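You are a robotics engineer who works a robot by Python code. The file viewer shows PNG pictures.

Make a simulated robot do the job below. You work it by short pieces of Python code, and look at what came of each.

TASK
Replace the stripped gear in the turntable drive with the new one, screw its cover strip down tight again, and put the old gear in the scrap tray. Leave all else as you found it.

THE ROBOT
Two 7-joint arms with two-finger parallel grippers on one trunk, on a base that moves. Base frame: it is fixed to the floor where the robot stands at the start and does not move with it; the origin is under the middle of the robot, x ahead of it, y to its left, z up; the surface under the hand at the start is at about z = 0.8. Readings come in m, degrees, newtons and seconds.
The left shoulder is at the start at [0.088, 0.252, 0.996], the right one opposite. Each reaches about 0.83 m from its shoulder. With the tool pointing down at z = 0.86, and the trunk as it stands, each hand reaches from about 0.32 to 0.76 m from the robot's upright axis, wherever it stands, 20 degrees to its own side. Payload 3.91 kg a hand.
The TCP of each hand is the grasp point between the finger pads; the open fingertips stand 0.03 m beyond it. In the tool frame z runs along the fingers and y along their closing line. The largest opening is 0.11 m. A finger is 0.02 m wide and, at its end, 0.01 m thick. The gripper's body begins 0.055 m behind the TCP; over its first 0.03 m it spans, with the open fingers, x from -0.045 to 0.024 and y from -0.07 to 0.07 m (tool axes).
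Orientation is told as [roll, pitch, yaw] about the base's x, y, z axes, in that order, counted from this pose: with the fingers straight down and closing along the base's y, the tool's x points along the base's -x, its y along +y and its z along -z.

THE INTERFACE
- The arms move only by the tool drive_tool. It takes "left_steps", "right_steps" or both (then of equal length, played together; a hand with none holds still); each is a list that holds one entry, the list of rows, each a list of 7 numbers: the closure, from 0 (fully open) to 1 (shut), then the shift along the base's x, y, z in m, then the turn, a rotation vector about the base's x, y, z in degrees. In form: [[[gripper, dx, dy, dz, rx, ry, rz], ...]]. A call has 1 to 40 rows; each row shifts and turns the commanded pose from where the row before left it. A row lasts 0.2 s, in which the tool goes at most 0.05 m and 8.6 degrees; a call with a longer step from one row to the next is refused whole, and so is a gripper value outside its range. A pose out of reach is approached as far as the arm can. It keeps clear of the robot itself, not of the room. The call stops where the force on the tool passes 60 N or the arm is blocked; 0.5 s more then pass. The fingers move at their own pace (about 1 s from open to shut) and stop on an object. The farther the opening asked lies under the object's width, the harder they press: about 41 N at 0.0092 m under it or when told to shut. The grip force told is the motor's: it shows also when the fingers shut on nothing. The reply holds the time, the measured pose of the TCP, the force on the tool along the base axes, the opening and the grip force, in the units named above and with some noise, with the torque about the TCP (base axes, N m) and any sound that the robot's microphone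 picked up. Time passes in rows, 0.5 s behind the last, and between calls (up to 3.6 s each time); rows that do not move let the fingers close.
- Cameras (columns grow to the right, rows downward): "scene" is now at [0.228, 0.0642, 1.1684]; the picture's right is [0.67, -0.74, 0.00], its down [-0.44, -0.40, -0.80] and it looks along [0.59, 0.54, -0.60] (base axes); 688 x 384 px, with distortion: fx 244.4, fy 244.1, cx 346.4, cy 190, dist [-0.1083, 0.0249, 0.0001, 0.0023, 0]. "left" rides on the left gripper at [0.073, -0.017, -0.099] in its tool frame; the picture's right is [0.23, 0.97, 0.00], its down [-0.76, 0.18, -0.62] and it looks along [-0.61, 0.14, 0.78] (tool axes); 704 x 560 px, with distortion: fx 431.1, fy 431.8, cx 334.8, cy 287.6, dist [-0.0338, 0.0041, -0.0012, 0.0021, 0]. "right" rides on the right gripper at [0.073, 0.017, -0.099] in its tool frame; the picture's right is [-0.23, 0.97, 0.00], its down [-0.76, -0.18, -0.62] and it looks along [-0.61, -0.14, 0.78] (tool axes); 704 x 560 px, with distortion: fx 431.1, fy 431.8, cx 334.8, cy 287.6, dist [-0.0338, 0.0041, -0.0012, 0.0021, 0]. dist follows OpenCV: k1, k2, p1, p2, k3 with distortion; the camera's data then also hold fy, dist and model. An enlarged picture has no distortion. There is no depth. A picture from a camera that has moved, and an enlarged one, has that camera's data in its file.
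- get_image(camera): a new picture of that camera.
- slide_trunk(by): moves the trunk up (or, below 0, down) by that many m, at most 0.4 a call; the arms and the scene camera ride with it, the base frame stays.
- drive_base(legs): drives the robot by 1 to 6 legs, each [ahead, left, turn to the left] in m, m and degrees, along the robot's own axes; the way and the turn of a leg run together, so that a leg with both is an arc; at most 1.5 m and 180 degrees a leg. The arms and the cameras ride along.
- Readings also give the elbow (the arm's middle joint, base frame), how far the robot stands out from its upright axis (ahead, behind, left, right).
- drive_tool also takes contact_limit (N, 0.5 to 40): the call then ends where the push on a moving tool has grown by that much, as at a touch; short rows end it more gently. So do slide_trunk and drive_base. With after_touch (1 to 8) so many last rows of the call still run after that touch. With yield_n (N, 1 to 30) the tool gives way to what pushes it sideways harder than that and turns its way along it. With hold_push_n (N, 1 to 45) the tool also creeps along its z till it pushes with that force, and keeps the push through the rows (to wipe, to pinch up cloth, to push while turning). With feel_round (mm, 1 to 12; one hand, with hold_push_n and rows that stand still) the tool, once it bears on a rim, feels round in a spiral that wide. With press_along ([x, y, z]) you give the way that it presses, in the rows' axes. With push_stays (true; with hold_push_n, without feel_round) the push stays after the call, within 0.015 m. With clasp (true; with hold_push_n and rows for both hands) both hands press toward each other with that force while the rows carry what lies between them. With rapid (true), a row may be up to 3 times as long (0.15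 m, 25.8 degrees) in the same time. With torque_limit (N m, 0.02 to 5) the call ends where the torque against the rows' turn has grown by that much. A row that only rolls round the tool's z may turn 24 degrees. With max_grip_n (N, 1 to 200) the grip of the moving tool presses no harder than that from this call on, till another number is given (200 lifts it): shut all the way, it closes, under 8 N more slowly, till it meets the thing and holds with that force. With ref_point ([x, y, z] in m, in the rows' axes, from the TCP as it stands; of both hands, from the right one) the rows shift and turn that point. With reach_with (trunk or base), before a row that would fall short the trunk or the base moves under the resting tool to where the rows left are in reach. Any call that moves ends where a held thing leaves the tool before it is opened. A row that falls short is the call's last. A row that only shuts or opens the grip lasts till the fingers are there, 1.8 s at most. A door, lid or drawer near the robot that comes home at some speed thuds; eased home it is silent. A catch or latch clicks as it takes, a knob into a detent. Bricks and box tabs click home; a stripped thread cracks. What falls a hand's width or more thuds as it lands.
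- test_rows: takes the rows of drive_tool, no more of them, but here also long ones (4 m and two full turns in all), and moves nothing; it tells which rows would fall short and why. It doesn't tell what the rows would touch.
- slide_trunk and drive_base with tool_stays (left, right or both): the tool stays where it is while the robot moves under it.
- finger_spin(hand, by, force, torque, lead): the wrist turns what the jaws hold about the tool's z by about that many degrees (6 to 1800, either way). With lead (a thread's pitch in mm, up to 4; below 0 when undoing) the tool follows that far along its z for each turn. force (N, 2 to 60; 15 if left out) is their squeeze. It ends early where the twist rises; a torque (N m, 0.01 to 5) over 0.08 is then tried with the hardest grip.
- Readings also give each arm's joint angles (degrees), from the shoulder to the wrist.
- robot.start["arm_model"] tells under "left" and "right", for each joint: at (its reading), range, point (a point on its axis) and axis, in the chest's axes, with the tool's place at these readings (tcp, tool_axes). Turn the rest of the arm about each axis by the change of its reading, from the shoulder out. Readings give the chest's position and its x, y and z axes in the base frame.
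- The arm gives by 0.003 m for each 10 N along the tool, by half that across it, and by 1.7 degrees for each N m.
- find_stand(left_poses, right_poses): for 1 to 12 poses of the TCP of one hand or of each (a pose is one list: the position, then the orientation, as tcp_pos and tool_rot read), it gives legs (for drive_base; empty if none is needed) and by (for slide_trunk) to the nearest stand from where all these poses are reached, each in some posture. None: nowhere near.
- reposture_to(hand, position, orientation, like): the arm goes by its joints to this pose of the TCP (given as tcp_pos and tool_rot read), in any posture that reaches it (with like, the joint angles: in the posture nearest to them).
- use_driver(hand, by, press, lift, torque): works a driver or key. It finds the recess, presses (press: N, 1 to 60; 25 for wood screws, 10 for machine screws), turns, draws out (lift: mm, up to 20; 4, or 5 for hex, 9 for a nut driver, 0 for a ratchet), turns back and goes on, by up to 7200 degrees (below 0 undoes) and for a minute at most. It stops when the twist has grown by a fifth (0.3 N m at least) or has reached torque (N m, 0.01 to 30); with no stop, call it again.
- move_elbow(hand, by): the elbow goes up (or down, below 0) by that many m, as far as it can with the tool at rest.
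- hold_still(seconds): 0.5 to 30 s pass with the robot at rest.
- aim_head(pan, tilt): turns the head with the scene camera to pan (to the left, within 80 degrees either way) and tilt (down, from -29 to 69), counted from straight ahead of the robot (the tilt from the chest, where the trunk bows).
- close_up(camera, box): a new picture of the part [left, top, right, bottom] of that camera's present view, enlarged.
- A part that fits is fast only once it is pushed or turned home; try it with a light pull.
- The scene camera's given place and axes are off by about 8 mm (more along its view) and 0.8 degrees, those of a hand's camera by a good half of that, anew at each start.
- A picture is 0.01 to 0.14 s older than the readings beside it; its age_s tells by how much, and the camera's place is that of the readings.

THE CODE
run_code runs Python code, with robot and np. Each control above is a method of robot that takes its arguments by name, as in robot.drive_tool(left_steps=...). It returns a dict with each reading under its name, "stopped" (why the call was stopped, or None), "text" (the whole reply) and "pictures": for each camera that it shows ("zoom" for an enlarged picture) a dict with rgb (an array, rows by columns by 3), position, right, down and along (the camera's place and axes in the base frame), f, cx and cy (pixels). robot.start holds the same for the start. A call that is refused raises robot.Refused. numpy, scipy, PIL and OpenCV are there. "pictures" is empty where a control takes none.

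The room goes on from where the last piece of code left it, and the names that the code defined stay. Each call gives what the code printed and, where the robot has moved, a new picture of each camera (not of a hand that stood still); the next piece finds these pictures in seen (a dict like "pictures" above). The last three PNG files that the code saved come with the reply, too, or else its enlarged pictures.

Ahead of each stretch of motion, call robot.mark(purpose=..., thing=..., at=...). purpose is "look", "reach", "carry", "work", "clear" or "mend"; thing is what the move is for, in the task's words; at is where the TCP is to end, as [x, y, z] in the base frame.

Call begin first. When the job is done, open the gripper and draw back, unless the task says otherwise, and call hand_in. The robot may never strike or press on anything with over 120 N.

Request:
begin()

```text
The code runs in /workdir/runs/start0.
clock: 0.0
left_tcp_pos: [0.4411, 0.2957, 1.0298]
left_tool_rot: [0.1, 0.0, 0.0]
left_contact_force: [0.1, -0.2, -0.5]
left_moment: [-0.01, 0.01, -0.01]
left_grip_width: 0.1099
left_finger_force: 0.1
left_joint angles: [11.6, 130.4, 46.2, 109.5, 128.9, -90.3, 44.1]
left_elbow: [0.2028, 0.4942, 1.1976]
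right_tcp_pos: [0.4907, -0.1442, 1.0001]
right_tool_rot: [0.0, 0.0, 0.0]
right_contact_force: [-0.5, -0.1, -0.4]
right_moment: [-0.02, -0.01, -0.03]
right_grip_width: 0.1098
right_finger_force: 0.0
right_joint angles: [134.7, 30.8, -67.4, 99.3, -77.1, 115.2, -107.1]
right_elbow: [0.3831, -0.3971, 1.0536]
trunk travel left (down, up): [-0.255, 0.259]
robot x, y, heading: [-0.0005, 0.003, -0.1]
stands out: [0.538, 0.321, 0.572, 0.473]
chest position: [0.0718, -0.0009, 1.0069]
chest axes: [[0.8097, 0.0, -0.5868], [0.0, 1.0, 0.0], [0.5868, 0.0, 0.8097]]
head pan, tilt: [42.3, 36.9]
at 0 s; pictures: scene, right, left
```

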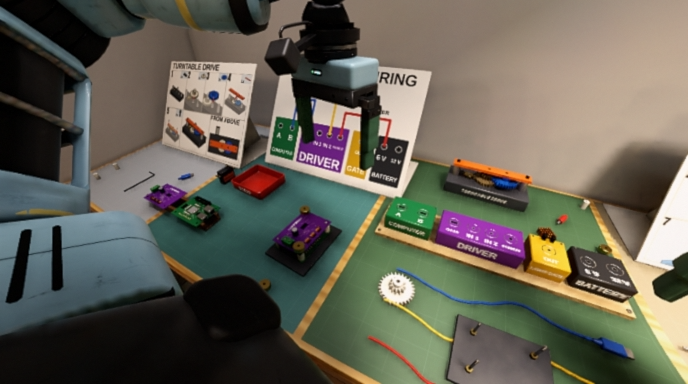

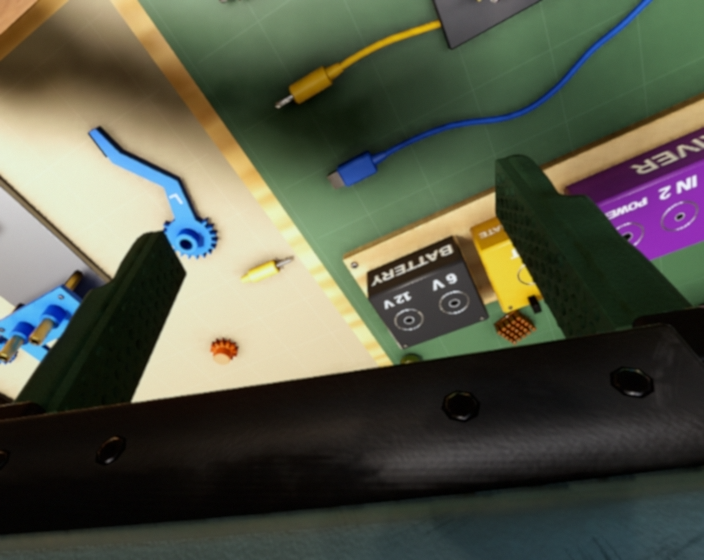

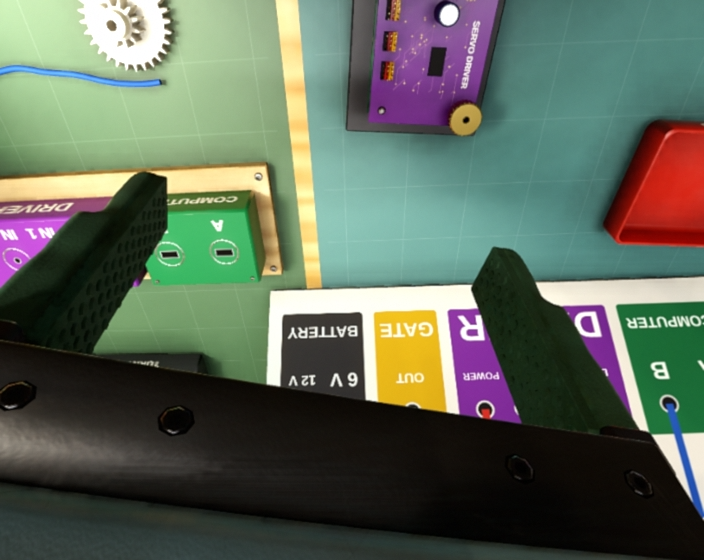

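```python
from PIL import Image
import cv2
def save(p,name):
    Image.fromarray(np.asarray(p['rgb']).astype(np.uint8)).save(name)
print(robot.start.keys())
for k,v in robot.start['pictures'].items():
    print(k,{a:b for a,b in v.items() if a!='rgb'})
r=robot.close_up(camera='scene',box=[155,50,275,170]); save(r['pictures']['zoom'],'a.png')
print({a:b for a,b in r['pictures']['zoom'].items() if a!='rgb'}, r['pictures']['zoom']['rgb'].shape)
r=robot.close_up(camera='scene',box=[430,140,550,225]); save(r['pictures']['zoom'],'b.png')
r=robot.close_up(camera='scene',box=[340,240,600,384]); save(r['pictures']['zoom'],'c.png')
print(r['text'])
```

```text
dict_keys(['stopped', 'text', 'clock', 'left_tcp_pos', 'left_tool_rot', 'left_contact_force', 'left_moment', 'left_grip_width', 'left_finger_force', 'left_joint angles', 'left_elbow', 'right_tcp_pos', 'right_tool_rot', 'right_contact_force', 'right_moment', 'right_grip_width', 'right_finger_force', 'right_joint angles', 'right_elbow', 'trunk travel left (down, up)', 'robot x, y, heading', 'stands out', 'chest position', 'chest axes', 'head pan, tilt', 'pictures', 'arm_model'])
scene {'position': array([0.228 , 0.0642, 1.1684]), 'right': array([ 0.6736, -0.7391,  0.    ]), 'down': array([-0.4442, -0.4049, -0.7992]), 'along': array([ 0.5907,  0.5384, -0.601 ]), 'f': 244.4, 'cx': 346.4, 'cy': 190.0, 'fy': 244.1, 'dist': array([-1.083e-01,  2.490e-02,  1.000e-04,  2.300e-03,  0.000e+00]), 'model': 'radial', 'age_s': 0.125}
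right {'position': array([ 0.4176, -0.1252,  1.1004]), 'right': array([ 2.280e-01,  9.737e-01, -1.000e-04]), 'down': array([ 0.7615, -0.1783,  0.6231]), 'along': array([ 0.6067, -0.1421, -0.7822]), 'f': 431.1, 'cx': 334.8, 'cy': 287.6, 'fy': 431.8, 'dist': array([-0.0338,  0.0041, -0.0012,  0.0021,  0.    ]), 'model': 'radial', 'age_s': 0.112}
left {'position': array([0.3663, 0.2793, 1.1291]), 'right': array([-0.2298,  0.9732, -0.0016]), 'down': array([0.7602, 0.1805, 0.6241]), 'along': array([ 0.6078,  0.1421, -0.7813]), 'f': 431.1, 'cx': 334.8, 'cy': 287.6, 'fy': 431.8, 'dist': array([-0.0338,  0.0041, -0.0012,  0.0021,  0.    ]), 'model': 'radial', 'age_s': 0.104}
{'position': array([0.228 , 0.0642, 1.1684]), 'right': array([ 0.6736, -0.7391,  0.    ]), 'down': array([-0.4442, -0.4049, -0.7992]), 'along': array([ 0.5907,  0.5384, -0.601 ]), 'f': 692.6, 'cx': 747.4, 'cy': 439.5, 'age_s': 0.125} (382, 688, 3)
2.27 times; it has an f, cx and cy of its own
at 0 s; pictures: a.png, b.png, c.png
```

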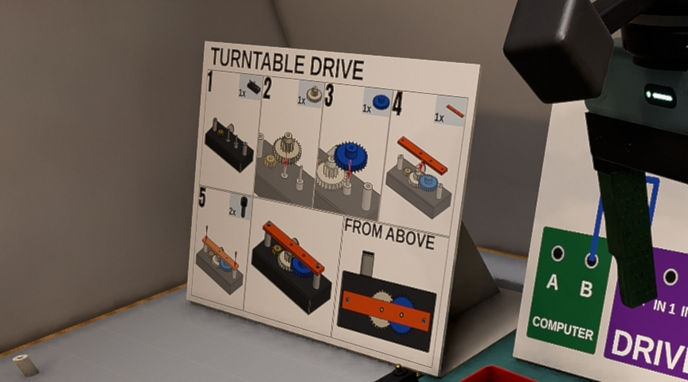

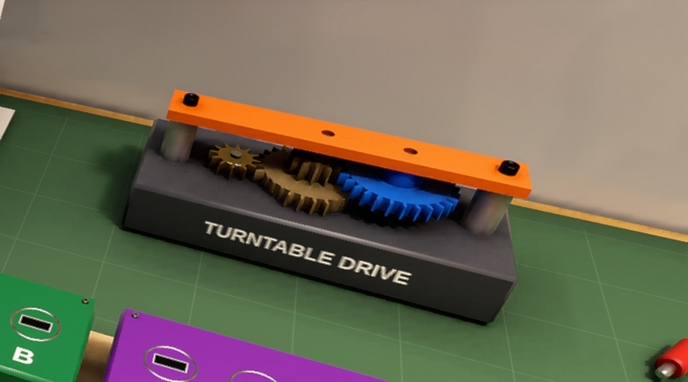

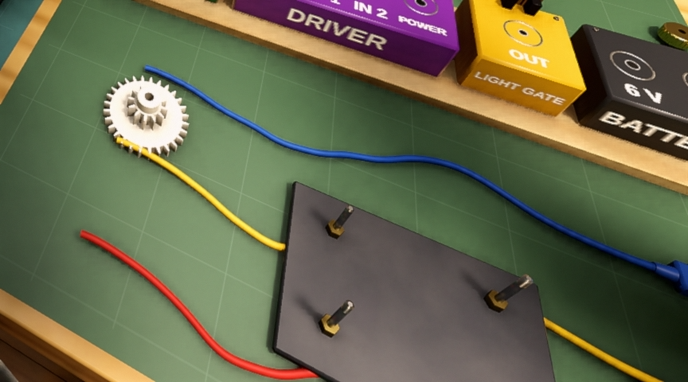

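```python
r=robot.close_up(camera='scene',box=[85,140,215,225]); save(r['pictures']['zoom'],'a.png')
r=robot.close_up(camera='scene',box=[195,150,315,220]); save(r['pictures']['zoom'],'b.png')
r=robot.close_up(camera='scene',box=[155,58,265,120]); save(r['pictures']['zoom'],'c.png')
```

```text
at 0 s; pictures: a.png, b.png, c.png
```

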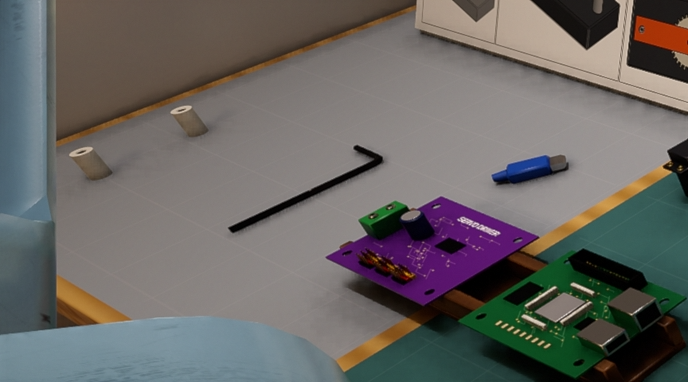

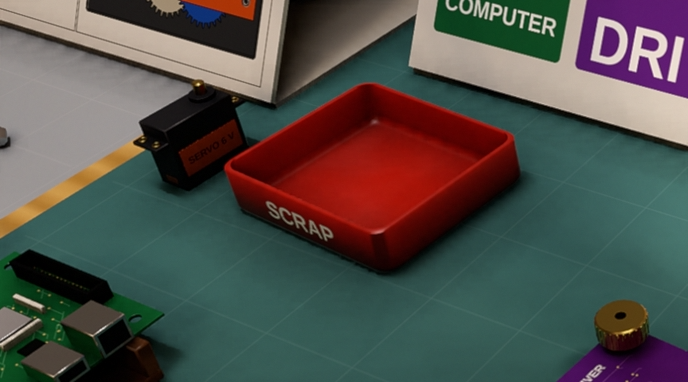

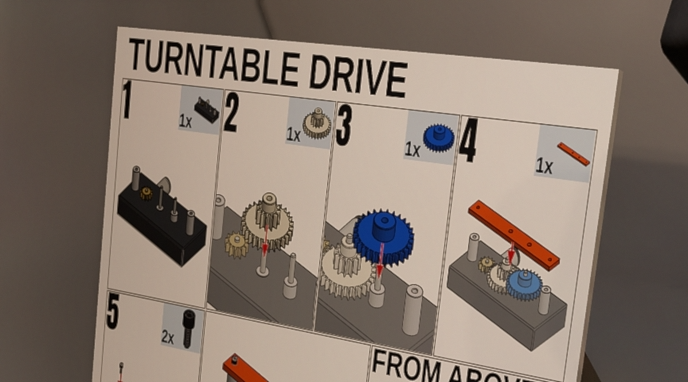

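```python
r=robot.close_up(camera='scene',box=[150,108,260,170]); save(r['pictures']['zoom'],'a.png')
r=robot.close_up(camera='scene',box=[520,170,688,290]); save(r['pictures']['zoom'],'b.png')
r=robot.close_up(camera='scene',box=[235,195,375,300]); save(r['pictures']['zoom'],'c.png')
```

```text
at 0 s; pictures: a.png, b.png, c.png
```

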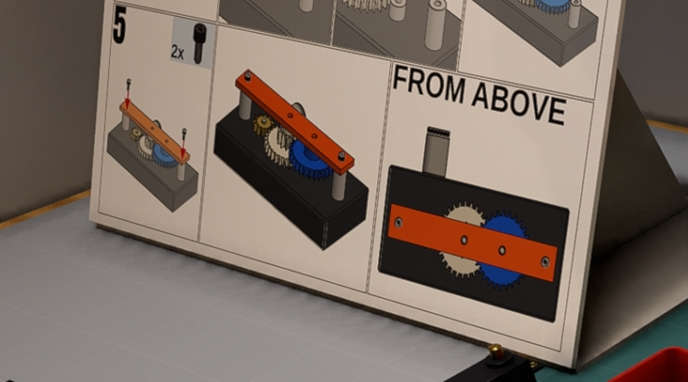

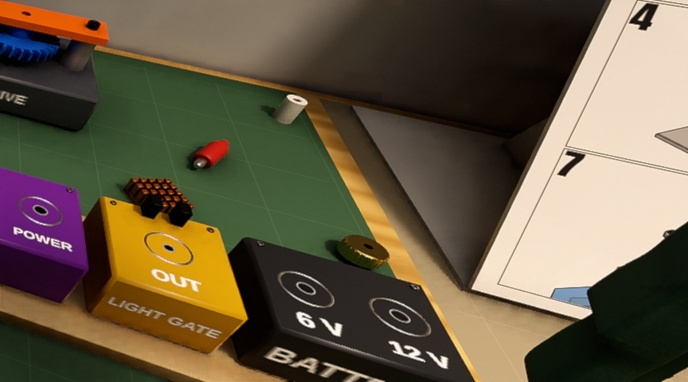

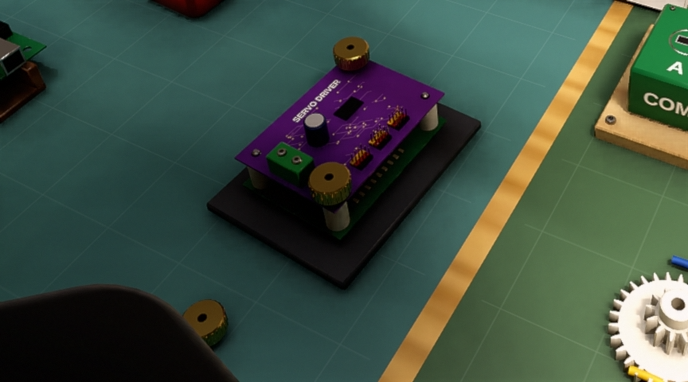

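```python
S0=robot.start['pictures']['scene']; L0=robot.start['pictures']['left']; R0=robot.start['pictures']['right']
robot.mark(purpose='look',thing='bench and tools',at=robot.start['right_tcp_pos'])
r=robot.aim_head(pan=-25,tilt=25)
print(r['text'])
```

```text
clock: 1.8
left_tcp_pos: [0.4411, 0.2957, 1.0298]
left_tool_rot: [0.1, 0.0, 0.0]
left_contact_force: [-0.6, 0.4, 0.3]
left_moment: [0.0, -0.03, 0.0]
left_grip_width: 0.1099
left_finger_force: 0.1
left_joint angles: [11.6, 130.4, 46.2, 109.5, 128.9, -90.3, 44.1]
left_elbow: [0.2028, 0.4942, 1.1976]
right_tcp_pos: [0.4907, -0.1442, 1.0001]
right_tool_rot: [0.0, 0.0, 0.0]
right_contact_force: [-0.5, -0.6, -0.2]
right_moment: [-0.01, 0.01, -0.03]
right_grip_width: 0.1098
right_finger_force: 0.1
right_joint angles: [134.7, 30.8, -67.4, 99.3, -77.1, 115.2, -107.1]
right_elbow: [0.3831, -0.3971, 1.0536]
trunk travel left (down, up): [-0.255, 0.259]
robot x, y, heading: [-0.0005, 0.003, -0.1]
stands out: [0.538, 0.321, 0.572, 0.473]
chest position: [0.0718, -0.0009, 1.0069]
chest axes: [[0.8097, 0.0, -0.5868], [0.0, 1.0, 0.0], [0.5868, 0.0, 0.8097]]
head pan, tilt: [-25.0, 25.0]
at 2 s; pictures: scene
```

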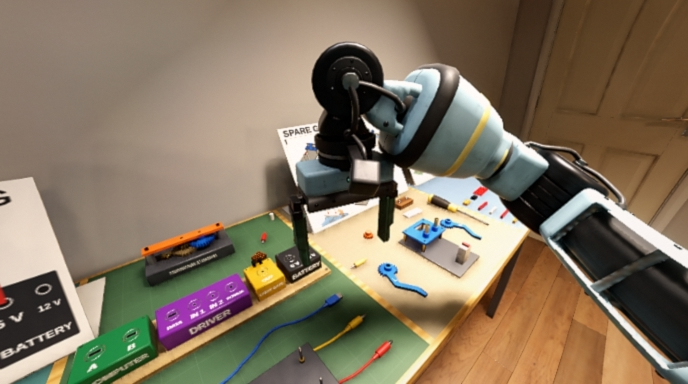

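```python
S1=seen['scene']
print({a:b for a,b in S1.items() if a!='rgb'})
r=robot.close_up(camera='scene',box=[410,170,525,234]); Z1=r['pictures']['zoom']; save(Z1,'a.png')
r=robot.close_up(camera='scene',box=[350,185,530,305]); save(r['pictures']['zoom'],'b.png')
r=robot.close_up(camera='scene',box=[130,215,250,290]); Z1d=r['pictures']['zoom']; save(Z1d,'c.png')
```

```text
{'position': array([ 0.2497, -0.0429,  1.1889]), 'right': array([-0.4225, -0.9064,  0.    ]), 'down': array([-0.3835,  0.1788, -0.9061]), 'along': array([ 0.8212, -0.3828, -0.4231]), 'f': 244.4, 'cx': 346.4, 'cy': 190.0, 'fy': 244.1, 'dist': array([-1.083e-01,  2.490e-02,  1.000e-04,  2.300e-03,  0.000e+00]), 'model': 'radial', 'age_s': 0.107}
at 2 s; pictures: a.png, b.png, c.png
```

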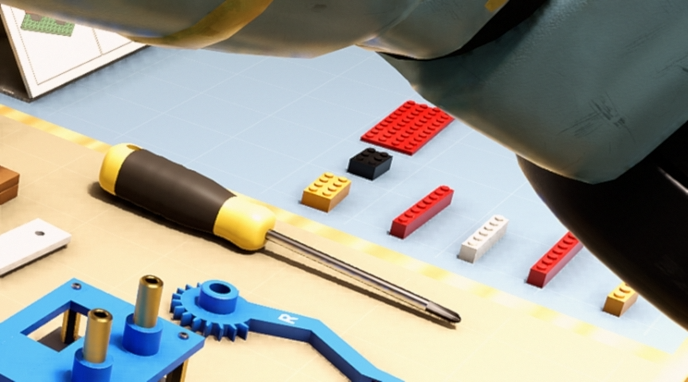

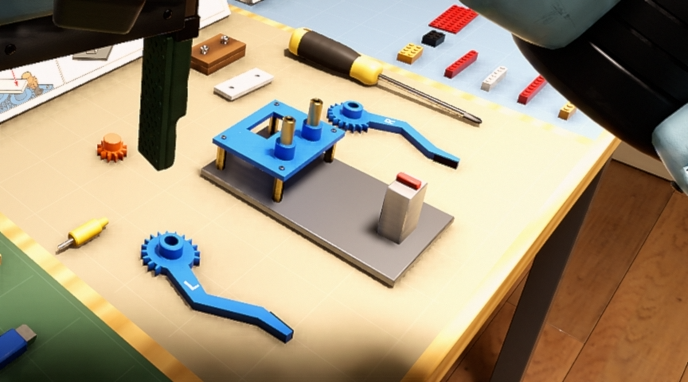

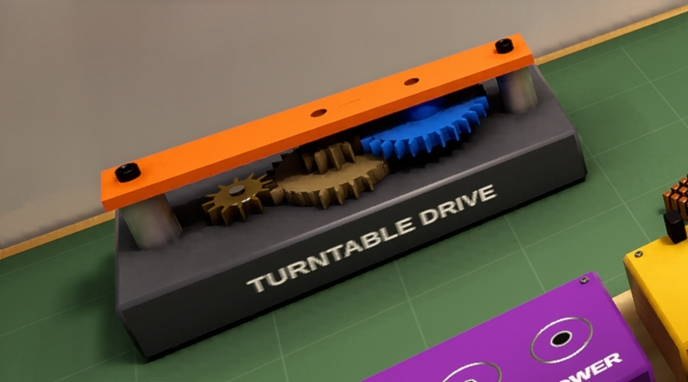

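```python
from scipy.spatial.transform import Rotation as Rot
np.set_printoptions(precision=4,suppress=True)
def ray(p,u,v):
    f=p['f']; fy=p.get('fy',f)
    if 'dist' in p and p['dist'] is not None:
        K=np.array([[f,0,p['cx']],[0,fy,p['cy']],[0,0,1.]])
        x,y=cv2.undistortPointsIter(np.array([[[u,v]]],float),K,np.array(p['dist'],float),None,None,(3,100,1e-10))[0,0]
    else:
        x=(u-p['cx'])/f; y=(v-p['cy'])/fy
    d=np.array(p['right'])*x+np.array(p['down'])*y+np.array(p['along'])
    return np.array(p['position'],float),d/np.linalg.norm(d)
def onz(p,u,v,z):
    o,d=ray(p,u,v); return o+d*(z-o[2])/d[2]
def tri(*obs):
    A=np.zeros((3,3)); b=np.zeros(3); rs=[]
    for p,u,v in obs:
        o,d=ray(p,u,v); M=np.eye(3)-np.outer(d,d); A+=M; b+=M@o; rs.append((o,M))
    X=np.linalg.solve(A,b)
    return X,[round(float(np.linalg.norm(M@(X-o))),4) for o,M in rs]
def proj(p,X):
    X=np.asarray(X,float)-np.array(p['position']); z=X@np.array(p['along'])
    x=X@np.array(p['right'])/z; y=X@np.array(p['down'])/z
    if 'dist' in p and p['dist'] is not None:
        k1,k2,p1,p2,k3=p['dist']; r2=x*x+y*y; s=1+k1*r2+k2*r2**2+k3*r2**3
        x,y=x*s+2*p1*x*y+p2*(r2+2*x*x), y*s+p1*(r2+2*y*y)+2*p2*x*y
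    return np.array([p['cx']+p['f']*x,p['cy']+p.get('fy',p['f'])*y]).T
for n,(u,v) in dict(newgear=(397,290),keytip=(124,191),keybend=(154,174),keyshort=(149,171),tray=(258,184),driveFL=(444,188),driveFR=(525,211),tableedge1=(290,335),tableedge2=(180,270),tableedge3=(360,380),sign1=(401,197),sign2=(266,162),card1=(161,140),card2=(239,167),backedge1=(430,163),backedge2=(590,201)).items():
    print(n,onz(S0,u,v,0.8))
print(tri((S0,458,160),(S1,145,249)),tri((S0,527,176),(S1,218,223)))
print(tri((S0,444,188),(S1,149,286)),tri((S0,525,211),(S1,235,252)))
print(onz(S1,149,286,.8),onz(S1,235,252,.8))
print(robot.start['arm_model'])
r=robot.close_up(camera='scene',box=[135,235,175,262]); save(r['pictures']['zoom'],'a.png')
```

```text
newgear [0.4434 0.148  0.8   ]
keytip [0.1761 0.8418 0.8   ]
keybend [0.2626 0.8714 0.8   ]
keyshort [0.2557 0.9044 0.8   ]
tray [0.4524 0.5844 0.8   ]
driveFL [0.7656 0.2144 0.8   ]
driveFR [0.8127 0.0274 0.8   ]
tableedge1 [0.2788 0.2206 0.8   ]
tableedge2 [0.2048 0.4554 0.8   ]
tableedge3 [0.304  0.1107 0.8   ]
sign1 [0.6584 0.2773 0.8   ]
sign2 [0.5307 0.668  0.8   ]
card1 [0.3482 1.1304 0.8   ]
card2 [0.4601 0.7046 0.8   ]
backedge1 [0.8572 0.3004 0.8   ]
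backedge2 [ 0.9778 -0.1013  0.8   ]
(array([0.8537, 0.2213, 0.8342]), [0.0078, 0.0078]) (array([0.9381, 0.0534, 0.8173]), [0.0074, 0.0074])
(array([0.7863, 0.2176, 0.776 ]), [0.009, 0.009]) (array([0.8573, 0.0206, 0.7623]), [0.0089, 0.0089])
[0.7428 0.1949 0.8   ] [0.7911 0.0108 0.8   ]
{'left': {'at': [11.56, 130.36, 46.16, 109.53, 128.86, -90.29, 44.09], 'range': [[-66.0, 170.0], [-23.0, 147.0], [-147.0, 147.0], [2.0, 144.0], [-164.0, 164.0], [-115.0, 115.0], [-172.0, 172.0]], 'point': [[0.02, 0.182, 0.0], [0.02, 0.252, 0.0], [0.007, 0.3281, 0.0633], [-0.0061, 0.4916, 0.2315], [0.0528, 0.4401, 0.2981], [0.1738, 0.295, 0.3871], [0.2061, 0.295, 0.3426]], 'axis': [[0.0, -1.0, 0.0], [0.9797, 0.0, 0.2004], [0.1298, -0.762, -0.6344], [0.8124, 0.4486, -0.3726], [-0.5792, 0.695, -0.4261], [-0.5625, -0.719, -0.4081], [-0.5871, -0.0002, 0.8095]], 'slides': [False, False, False, False, False, False, False], 'tcp': [0.2854, 0.295, 0.2333], 'tool_axes': [[-0.8095, -0.0011, -0.5871], [-0.001, 1.0, -0.0005], [0.5871, 0.0002, -0.8095]]}, 'right': {'at': [134.73, 30.75, -67.38, 99.25, -77.12, 115.16, -107.1], 'range': [[-66.0, 170.0], [-23.0, 147.0], [-147.0, 147.0], [2.0, 144.0], [-164.0, 164.0], [-115.0, 115.0], [-172.0, 172.0]], 'point': [[0.02, -0.182, 0.0], [0.02, -0.252, 0.0], [0.081, -0.303, 0.0604], [0.2251, -0.3984, 0.2195], [0.2401, -0.3246, 0.2895], [0.2329, -0.1439, 0.394], [0.2652, -0.1439, 0.3495]], 'axis': [[0.0, -1.0, 0.0], [0.7038, 0.0, -0.7104], [0.6105, -0.5113, 0.6049], [-0.7894, -0.3305, 0.5173], [-0.0344, 0.8652, 0.5003], [-0.7735, 0.2939, -0.5615], [0.5875, -0.0001, -0.8093]], 'slides': [False, False, False, False, False, False, False], 'tcp': [0.3445, -0.1439, 0.2402], 'tool_axes': [[-0.8093, -0.0001, -0.5875], [0.0, 1.0, -0.0002], [0.5875, -0.0001, -0.8093]]}}
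at 2 s; pictures: a.png
```

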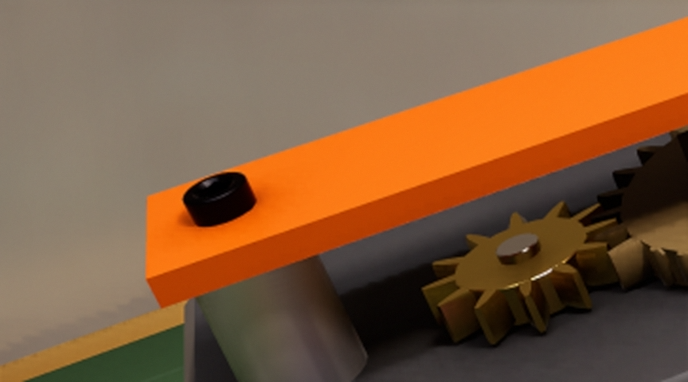

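```python
robot.mark(purpose='look',thing='room between the base and the bench, new gear',at=robot.start['right_tcp_pos'])
r=robot.aim_head(pan=12,tilt=66)
S2=robot.get_image(camera='scene')['pictures']['scene']
print({a:b for a,b in S2.items() if a!='rgb'})
def zoom_at(cam,p,X,half,name=None):
    u,v=proj(p,X); H,W=p['rgb'].shape[:2]
    hv=half*H/W
    box=[int(round(max(0,u-half))),int(round(max(0,v-hv))),int(round(min(W,u+half))),int(round(min(H,v+hv)))]
    z=robot.close_up(camera=cam,box=box)['pictures']['zoom']
    if name: save(z,name)
    return z
Z2g=zoom_at('scene',S2,[0.44,0.145,0.805],50,'a.png')
```

```text
{'position': array([0.2199, 0.0133, 1.1272]), 'right': array([ 0.209 , -0.9779,  0.    ]), 'down': array([-0.8931, -0.1908, -0.4073]), 'along': array([ 0.3983,  0.0851, -0.9133]), 'f': 244.4, 'cx': 346.4, 'cy': 190.0, 'fy': 244.1, 'dist': array([-0.1083,  0.0249,  0.0001,  0.0023,  0.    ]), 'model': 'radial', 'age_s': 0.122}
at 3 s; pictures: scene, a.png
```

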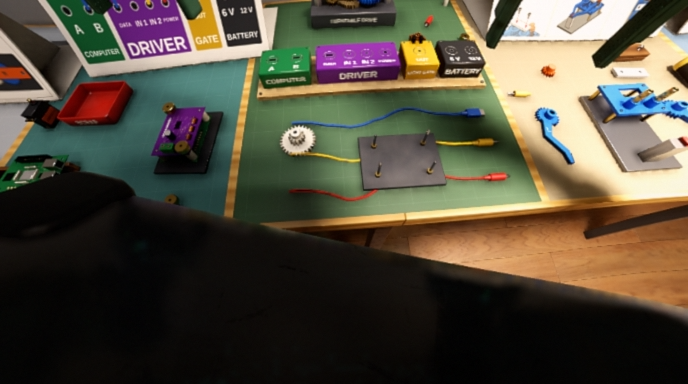

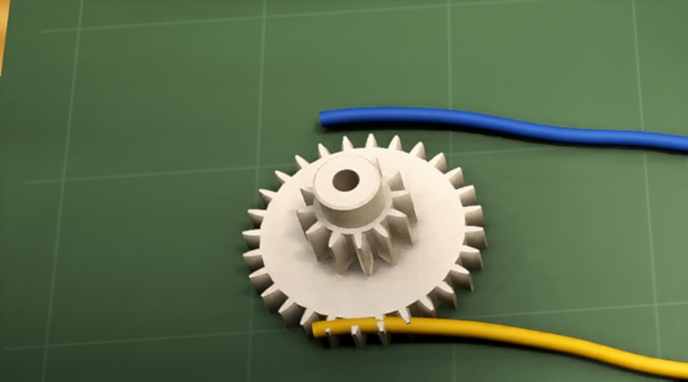

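```python
def ortho(p,z,x0,x1,y0,y1,res):
    xs=np.arange(x1,x0,-res); ys=np.arange(y1,y0,-res)
    X,Y=np.meshgrid(xs,ys,indexing='ij')
    P=np.stack([X.ravel(),Y.ravel(),np.full(X.size,z)],1)
    uv=proj(p,P); dep=(P-np.array(p['position']))@np.array(p['along'])
    uv[dep<0.02]=-10
    m=uv.reshape(X.shape+(2,)).astype(np.float32)
    return cv2.remap(np.asarray(p['rgb']).astype(np.uint8),m[...,0],m[...,1],cv2.INTER_LINEAR)
def grid(im,x0,x1,y0,y1,res,step):
    im=im.copy()
    for x in np.arange(np.ceil(x0/step)*step,x1,step):
        v=int(round((x1-x)/res)); cv2.line(im,(0,v),(im.shape[1],v),(255,255,255),1); cv2.putText(im,'%.2f'%x,(2,v-2),0,0.4,(0,255,255),1)
    for y in np.arange(np.ceil(y0/step)*step,y1,step):
        u=int(round((y1-y)/res)); cv2.line(im,(u,0),(u,im.shape[0]),(255,255,255),1); cv2.putText(im,'%.2f'%y,(u+2,12),0,0.4,(0,255,255),1)
    return im
a=(0.0,1.1,-0.6,1.0,0.0013)
for n,p in zip('abc',(S0,S1,S2)):
    Image.fromarray(grid(ortho(p,0.8,*a),*a,0.2)).save(n+'.png')
for nm,kw in (('L',dict(left_poses=[[0.80,0.20,0.85,0,0,15],[0.84,0.04,0.85,0,0,15],[0.84,0.04,0.93,0,0,15]])),('R',dict(right_poses=[[0.80,0.20,0.97,0,0,15],[0.84,0.04,0.97,0,0,15],[0.80,0.20,0.93,0,0,15]]))):
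    print(nm,robot.find_stand(**kw)['text'])
```

```text
L legs: [[0.075, 0.075, 0.0], [0.0, 0.0, -60.0]]
by: 0.0
R legs: [[0.15, 0.225, 0.0], [0.0, 0.0, 30.0]]
by: 0.1
at 3 s; pictures: scene, a.png, b.png, c.png
```

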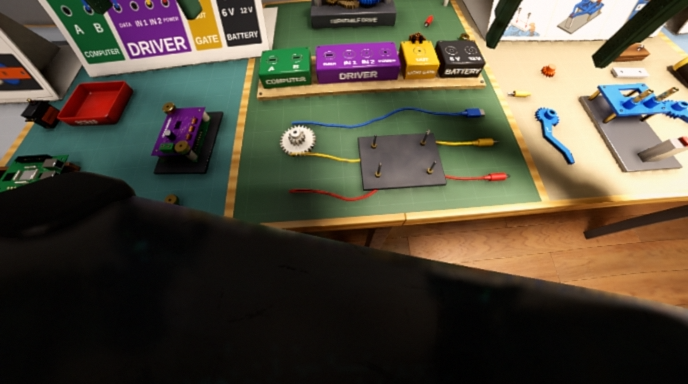

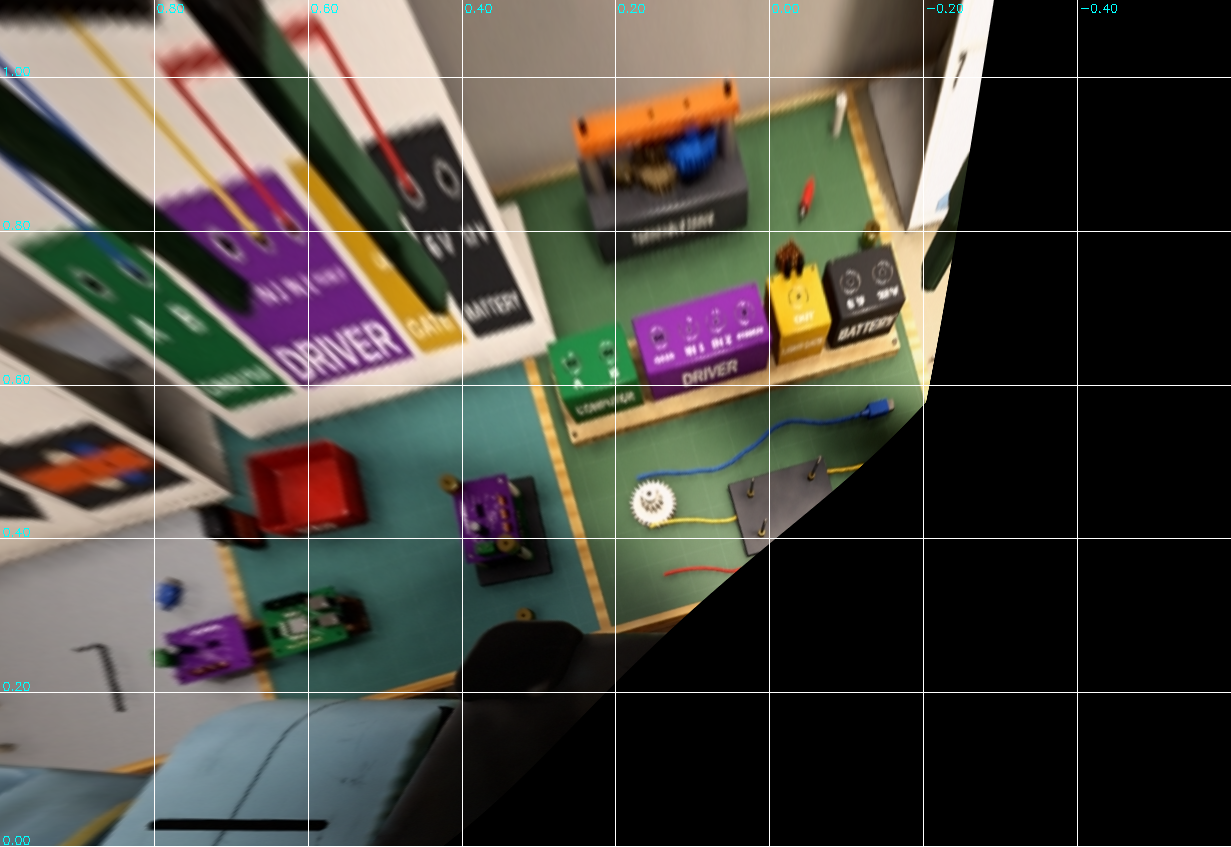

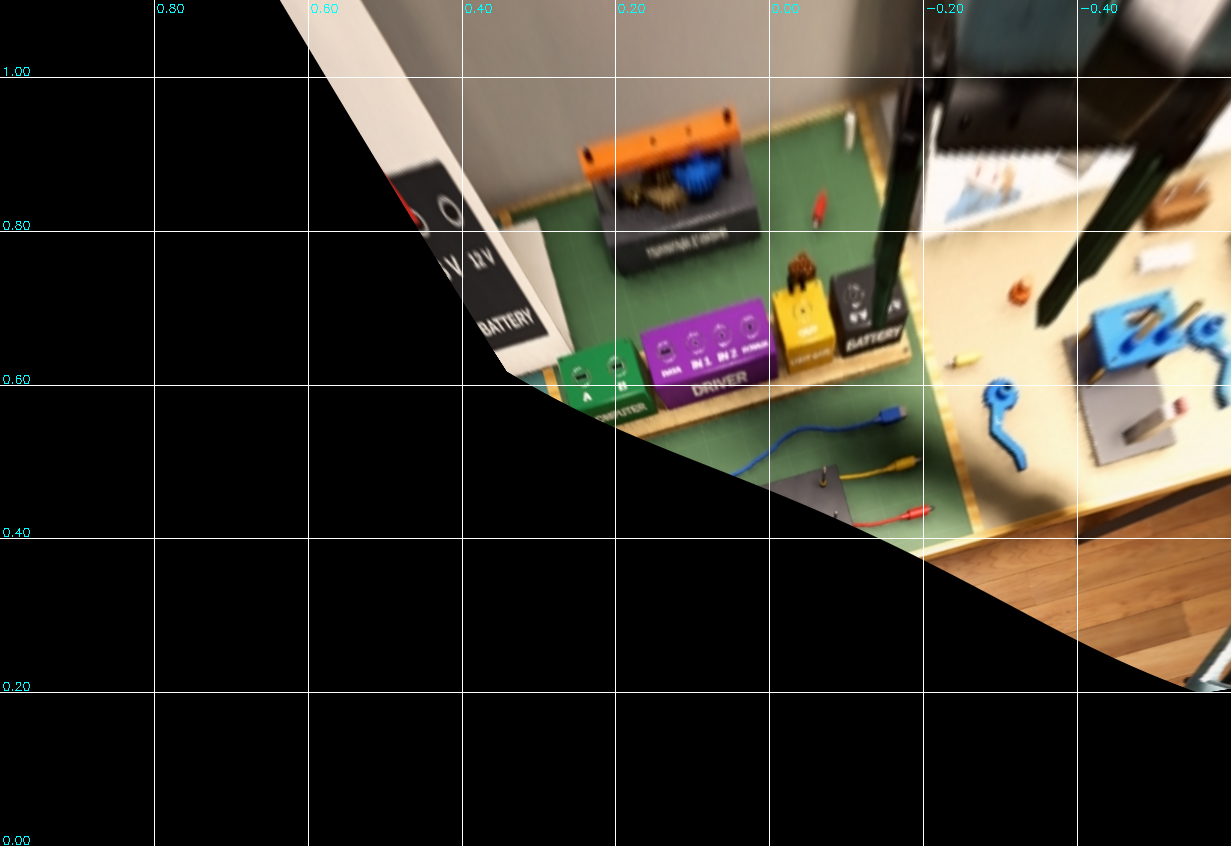

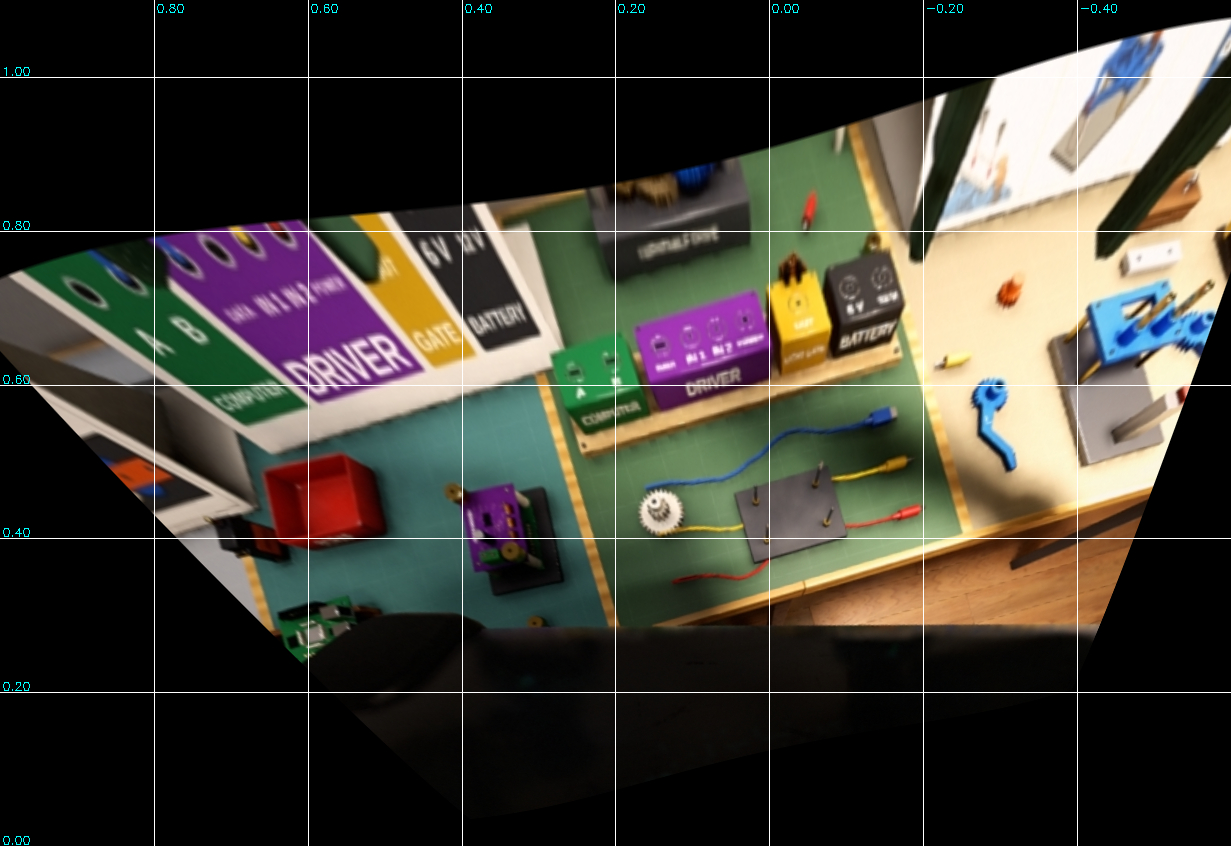

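```python
def bright(p,name,g=0.5):
    Image.fromarray((255*(np.asarray(p['rgb'])/255.)**g).astype(np.uint8)).save(name)
Zleg=robot.close_up(camera='scene',box=[310,195,450,273])['pictures']['zoom']; bright(Zleg,'a.png')
Zleg2=robot.close_up(camera='scene',box=[540,175,688,258])['pictures']['zoom']; bright(Zleg2,'b.png')
bright(S2,'c.png',0.4)
print(onz(S2,587,236,0),onz(S1,491,316,0), onz(S1,529,231,0.8))
print(ray(S2,372,237))
```

```text
[ 0.7159 -1.1263  0.    ] [ 0.6955 -1.1453  0.    ] [ 0.5285 -0.7533  0.8   ]
(array([0.2199, 0.0133, 1.1272]), array([ 0.2417, -0.0533, -0.9689]))
at 3 s; pictures: a.png, b.png, c.png
```

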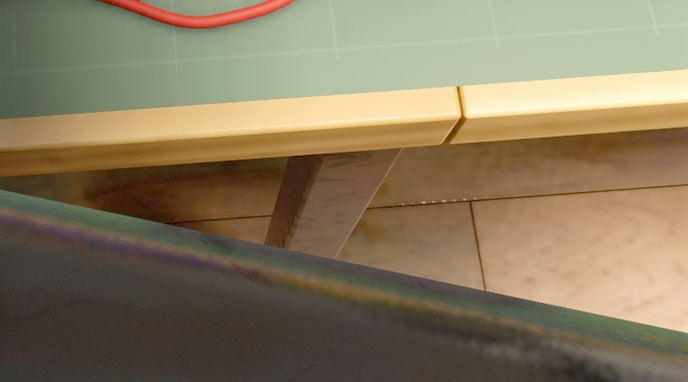

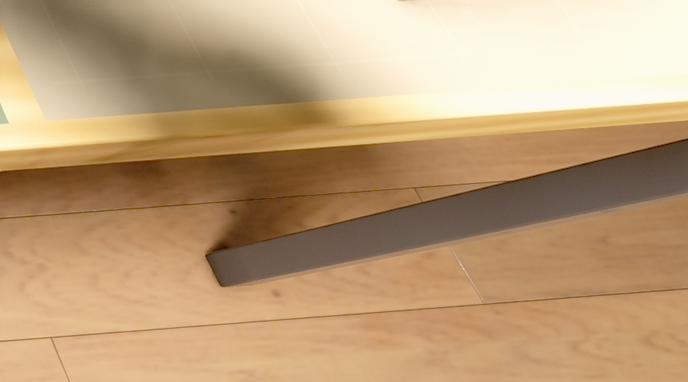

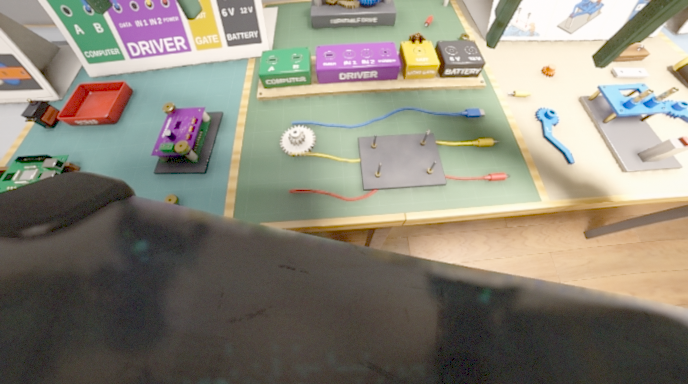

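```python
e1=onz(S2,240,221,0.8); e2=onz(S2,680,199,0.8); print(e1,e2,np.degrees(np.arctan2(*(e2-e1)[[0,1]]*[1,-1])))
TH=np.radians(15.0)
def T(X):
    X=np.asarray(X,float); c,s=np.cos(TH),np.sin(TH); return np.array([c*X[0]+s*X[1],-s*X[0]+c*X[1],*X[2:]])
def B(X):
    X=np.asarray(X,float); c,s=np.cos(TH),np.sin(TH); return np.array([c*X[0]-s*X[1],s*X[0]+c*X[1],*X[2:]])
print('cam',T(S2['position']))
for uv in [(289,156),(265,246),(322,154),(284,248),(402,149),(335,259),(465,118),(447,143)]:
    o,d=ray(Zleg,*uv); d=T(d); print(uv,d[1]/d[0],d[2]/d[0],T(onz(Zleg,*uv,0)),T(onz(Zleg,*uv,0.8)))
for uv in [(206,255),(222,287),(250,286)]:
    print(T(onz(Zleg2,*uv,0)))
print(T(onz(S1,529,231,0.8)))
```

```text
[0.2838 0.1816 0.8   ] [ 0.4594 -0.4851  0.8   ] 14.756533078556842
cam [ 0.2158 -0.0441  1.1272]
(289, 156) -0.4161952181974806 -3.7508602244631604 [ 0.5164 -0.1691  0.    ] [ 0.3031 -0.0804  0.8   ]
(265, 246) -0.4409591897910578 -5.290743748775183 [ 0.4289 -0.138   0.    ] [ 0.2777 -0.0713  0.8   ]
(322, 154) -0.5255408632876841 -3.7464970854690645 [ 0.5167 -0.2022  0.    ] [ 0.3032 -0.09    0.8   ]
(284, 248) -0.5332465449749092 -5.36238384202532 [ 0.4261 -0.1562  0.    ] [ 0.2769 -0.0766  0.8   ]
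(402, 149) -0.7898812342309401 -3.7340232819950763 [ 0.5177 -0.2825  0.    ] [ 0.3035 -0.1133  0.8   ]
(335, 259) -0.8116521209658867 -5.7144676746514795 [ 0.4131 -0.2042  0.    ] [ 0.2731 -0.0905  0.8   ]
(465, 118) -0.9261216478729517 -3.409651292450634 [ 0.5464 -0.3502  0.    ] [ 0.3118 -0.1329  0.8   ]
(447, 143) -0.9297745168764495 -3.687290592482219 [ 0.5215 -0.3283  0.    ] [ 0.3046 -0.1266  0.8   ]
[ 0.4218 -1.2603  0.    ]
[ 0.3837 -1.2608  0.    ]
[ 0.3832 -1.2942  0.    ]
[ 0.3156 -0.8644  0.8   ]
at 3 s; pictures: none, as the robot has not moved
```

```python
import time
for x in (0.70,0.74,0.78,0.82,0.9,1.2):
    t=time.time(); r=robot.find_stand(right_poses=[[x,-0.25,0.95,0,0,0]]); print(x,r['text'].replace('\n',' '),round(time.time()-t,1))
r=robot.find_stand(left_poses=[[0.81,0.12,0.85,0,0,0],[0.81,0.12,0.92,0,0,0]],right_poses=[[0.79,0.20,0.95,0,0,15],[0.83,0.04,0.95,0,0,15]]); print(r['text'])
for dx in (0.2,0.25,0.3):
    r=robot.test_rows(right_steps=[[[0,dx,-0.1,-0.05,0,0,0]]]); print(r['text'])
```

```text
0.7 legs: [[0.075, 0.075, 0.0], [0.0, 0.0, 15.0]] by: 0.0 0.4
0.74 legs: [[0.075, 0.075, 0.0], [0.0, 0.0, 30.0]] by: 0.0 0.5
0.78 legs: [[0.075, -0.15, 0.0], [0.0, 0.0, 30.0]] by: 0.0 0.6
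0.82 legs: [[0.075, -0.15, 0.0], [0.0, 0.0, 60.0]] by: 0.0 0.6
0.9 legs: [[0.3, -0.375, 0.0], [0.0, 0.0, 30.0]] by: 0.1 0.5
1.2 legs: None by: None 0.3
legs: None
by: None
every row is in reach
right hand would fall short: row 1 (row 1: joint 7 at its end (1 is at the shoulder); short by 0.031 m and 0.0 degrees; no clear posture reaches the last pose from here; it does with the base 0.1 m ahead and 0.0 to the left; it does with the tool turned by [0.0, -30.0, 0.0] degrees about the base axes; with reach_with the robot looks for a place from which the rows are in reach)
right hand would fall short: row 1 (row 1: joint 7 at its end (1 is at the shoulder); short by 0.087 m and 0.0 degrees; no clear posture reaches the last pose from here; it does with the base 0.2 m ahead and 0.0 to the left; with reach_with the robot looks for a place from which the rows are in reach)
at 3 s; pictures: scene
```

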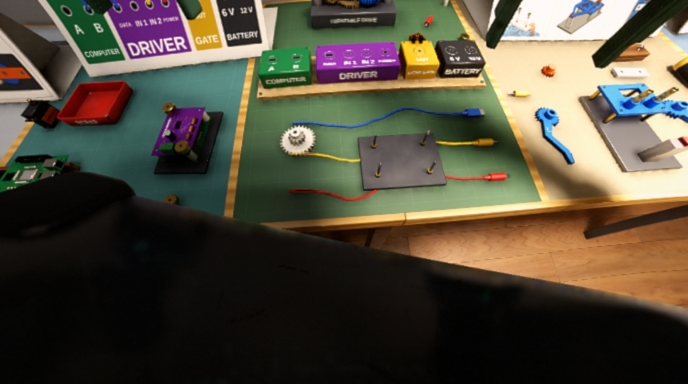

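```python
def crop(p,box,s=4,name=None,g=1.0,step=20,pts=None):
    im=(255*(np.asarray(p['rgb'])/255.)**g).astype(np.uint8)
    l,t,r_,b=box
    M=np.array([[s,0,-l*s],[0,s,-t*s]],float)
    out=cv2.warpAffine(im,M,(int((r_-l)*s),int((b-t)*s)),flags=cv2.INTER_CUBIC)
    if step:
        for u in range(int(np.ceil(l/step)*step),int(r_),step):
            x=int((u-l)*s); cv2.line(out,(x,0),(x,8),(255,255,0),1); cv2.putText(out,str(u),(x+2,18),0,0.35,(255,255,0),1)
        for v in range(int(np.ceil(t/step)*step),int(b),step):
            y=int((v-t)*s); cv2.line(out,(0,y),(8,y),(255,255,0),1); cv2.putText(out,str(v),(10,y+4),0,0.35,(255,255,0),1)
    if pts is not None:
        for q in pts:
            cv2.circle(out,(int(round((q[0]-l)*s*16)),int(round((q[1]-t)*s*16))),24,(255,0,255),-1,cv2.LINE_AA,4)
    if name: Image.fromarray(out).save(name)
    return out
crop(S0,[360,50,660,330],4,'a.png',0.8)
crop(S1,[0,160,400,384],3,'b.png',0.8)
crop(S1,[388,0,688,300],3.5,'c.png',0.55)
```

```text
at 3 s; pictures: a.png, b.png, c.png
```

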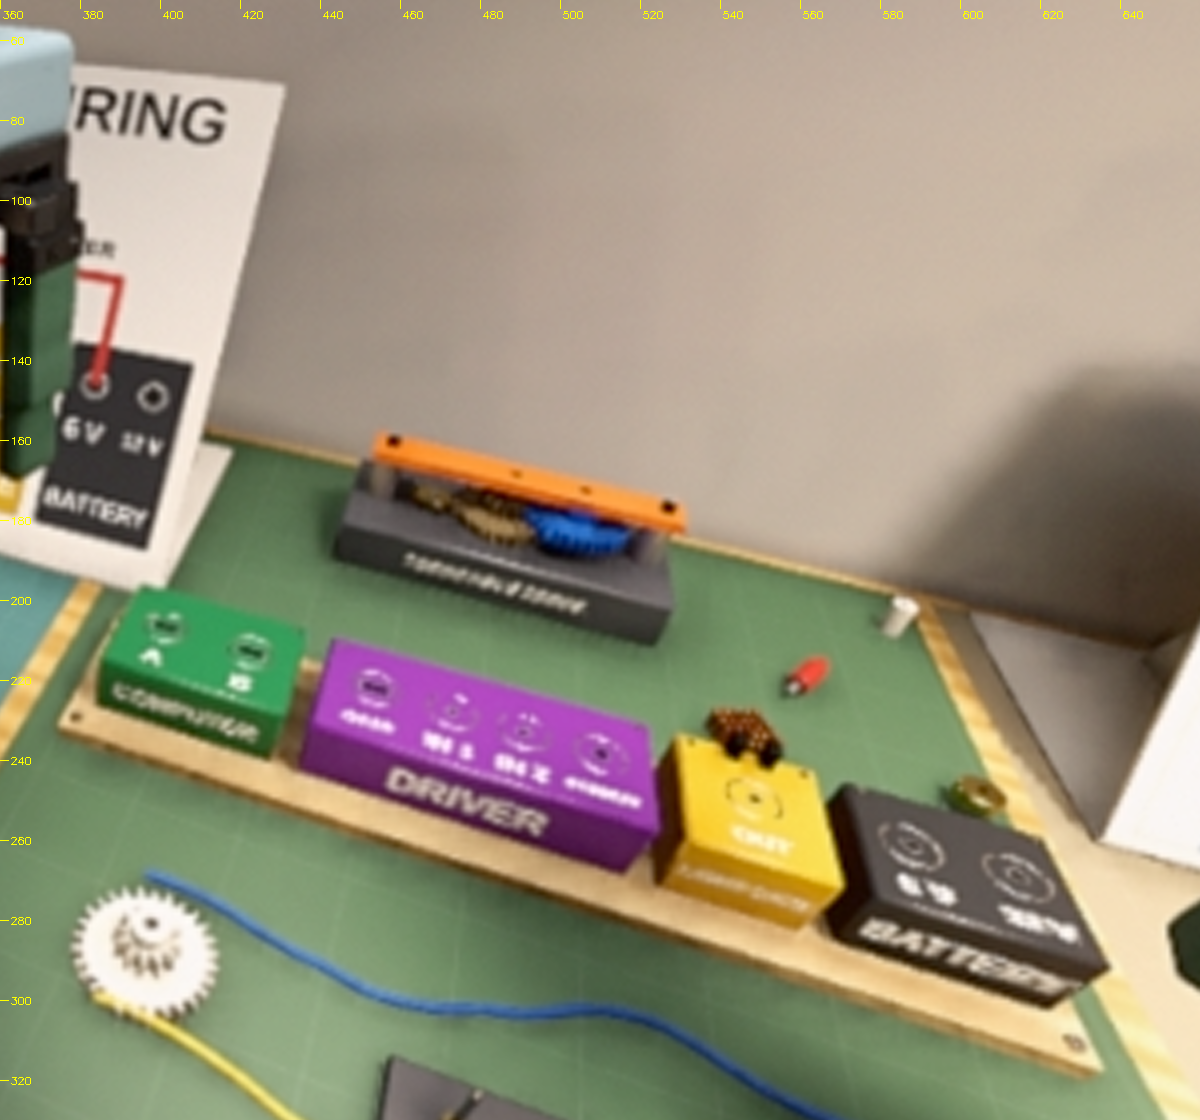

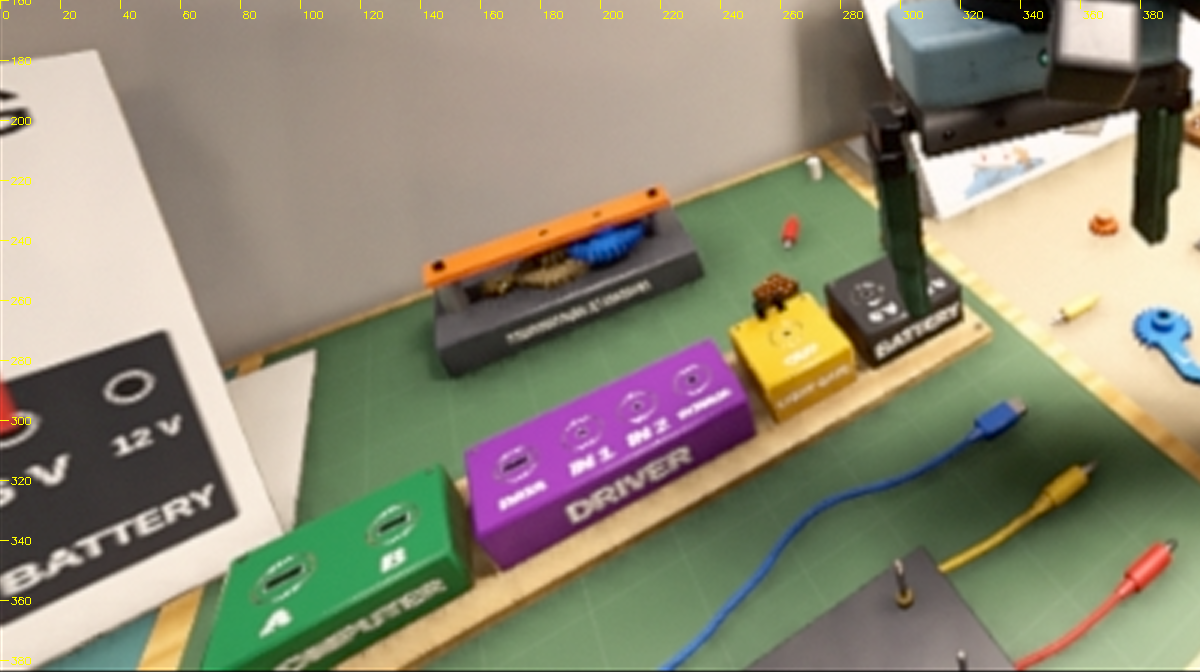

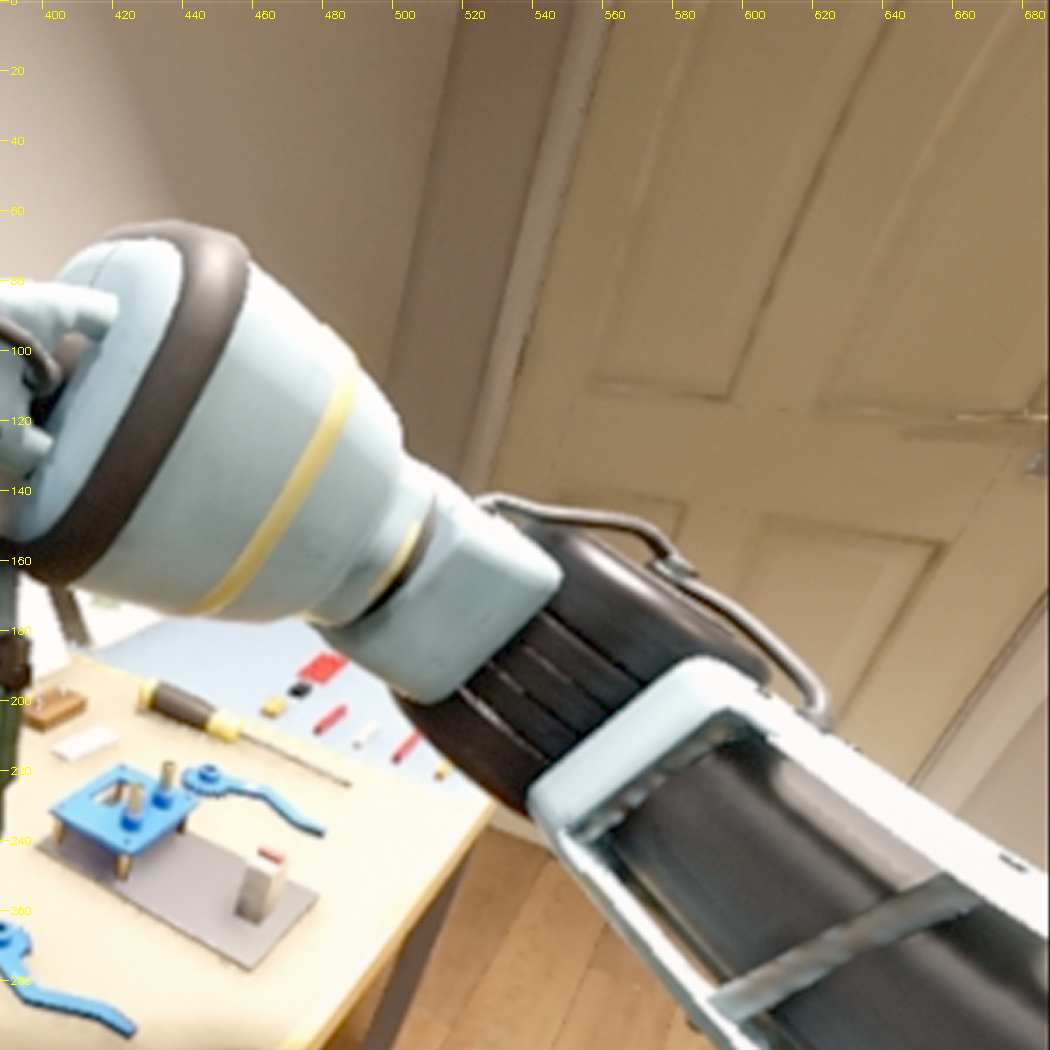

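```python
crop(S2,[230,0,530,200],4,'a.png',0.8)
crop(L0,[60,0,500,330],2.5,'b.png',1)
crop(R0,[200,30,704,380],2.3,'c.png',1)
```

```text
at 3 s; pictures: a.png, b.png, c.png
```

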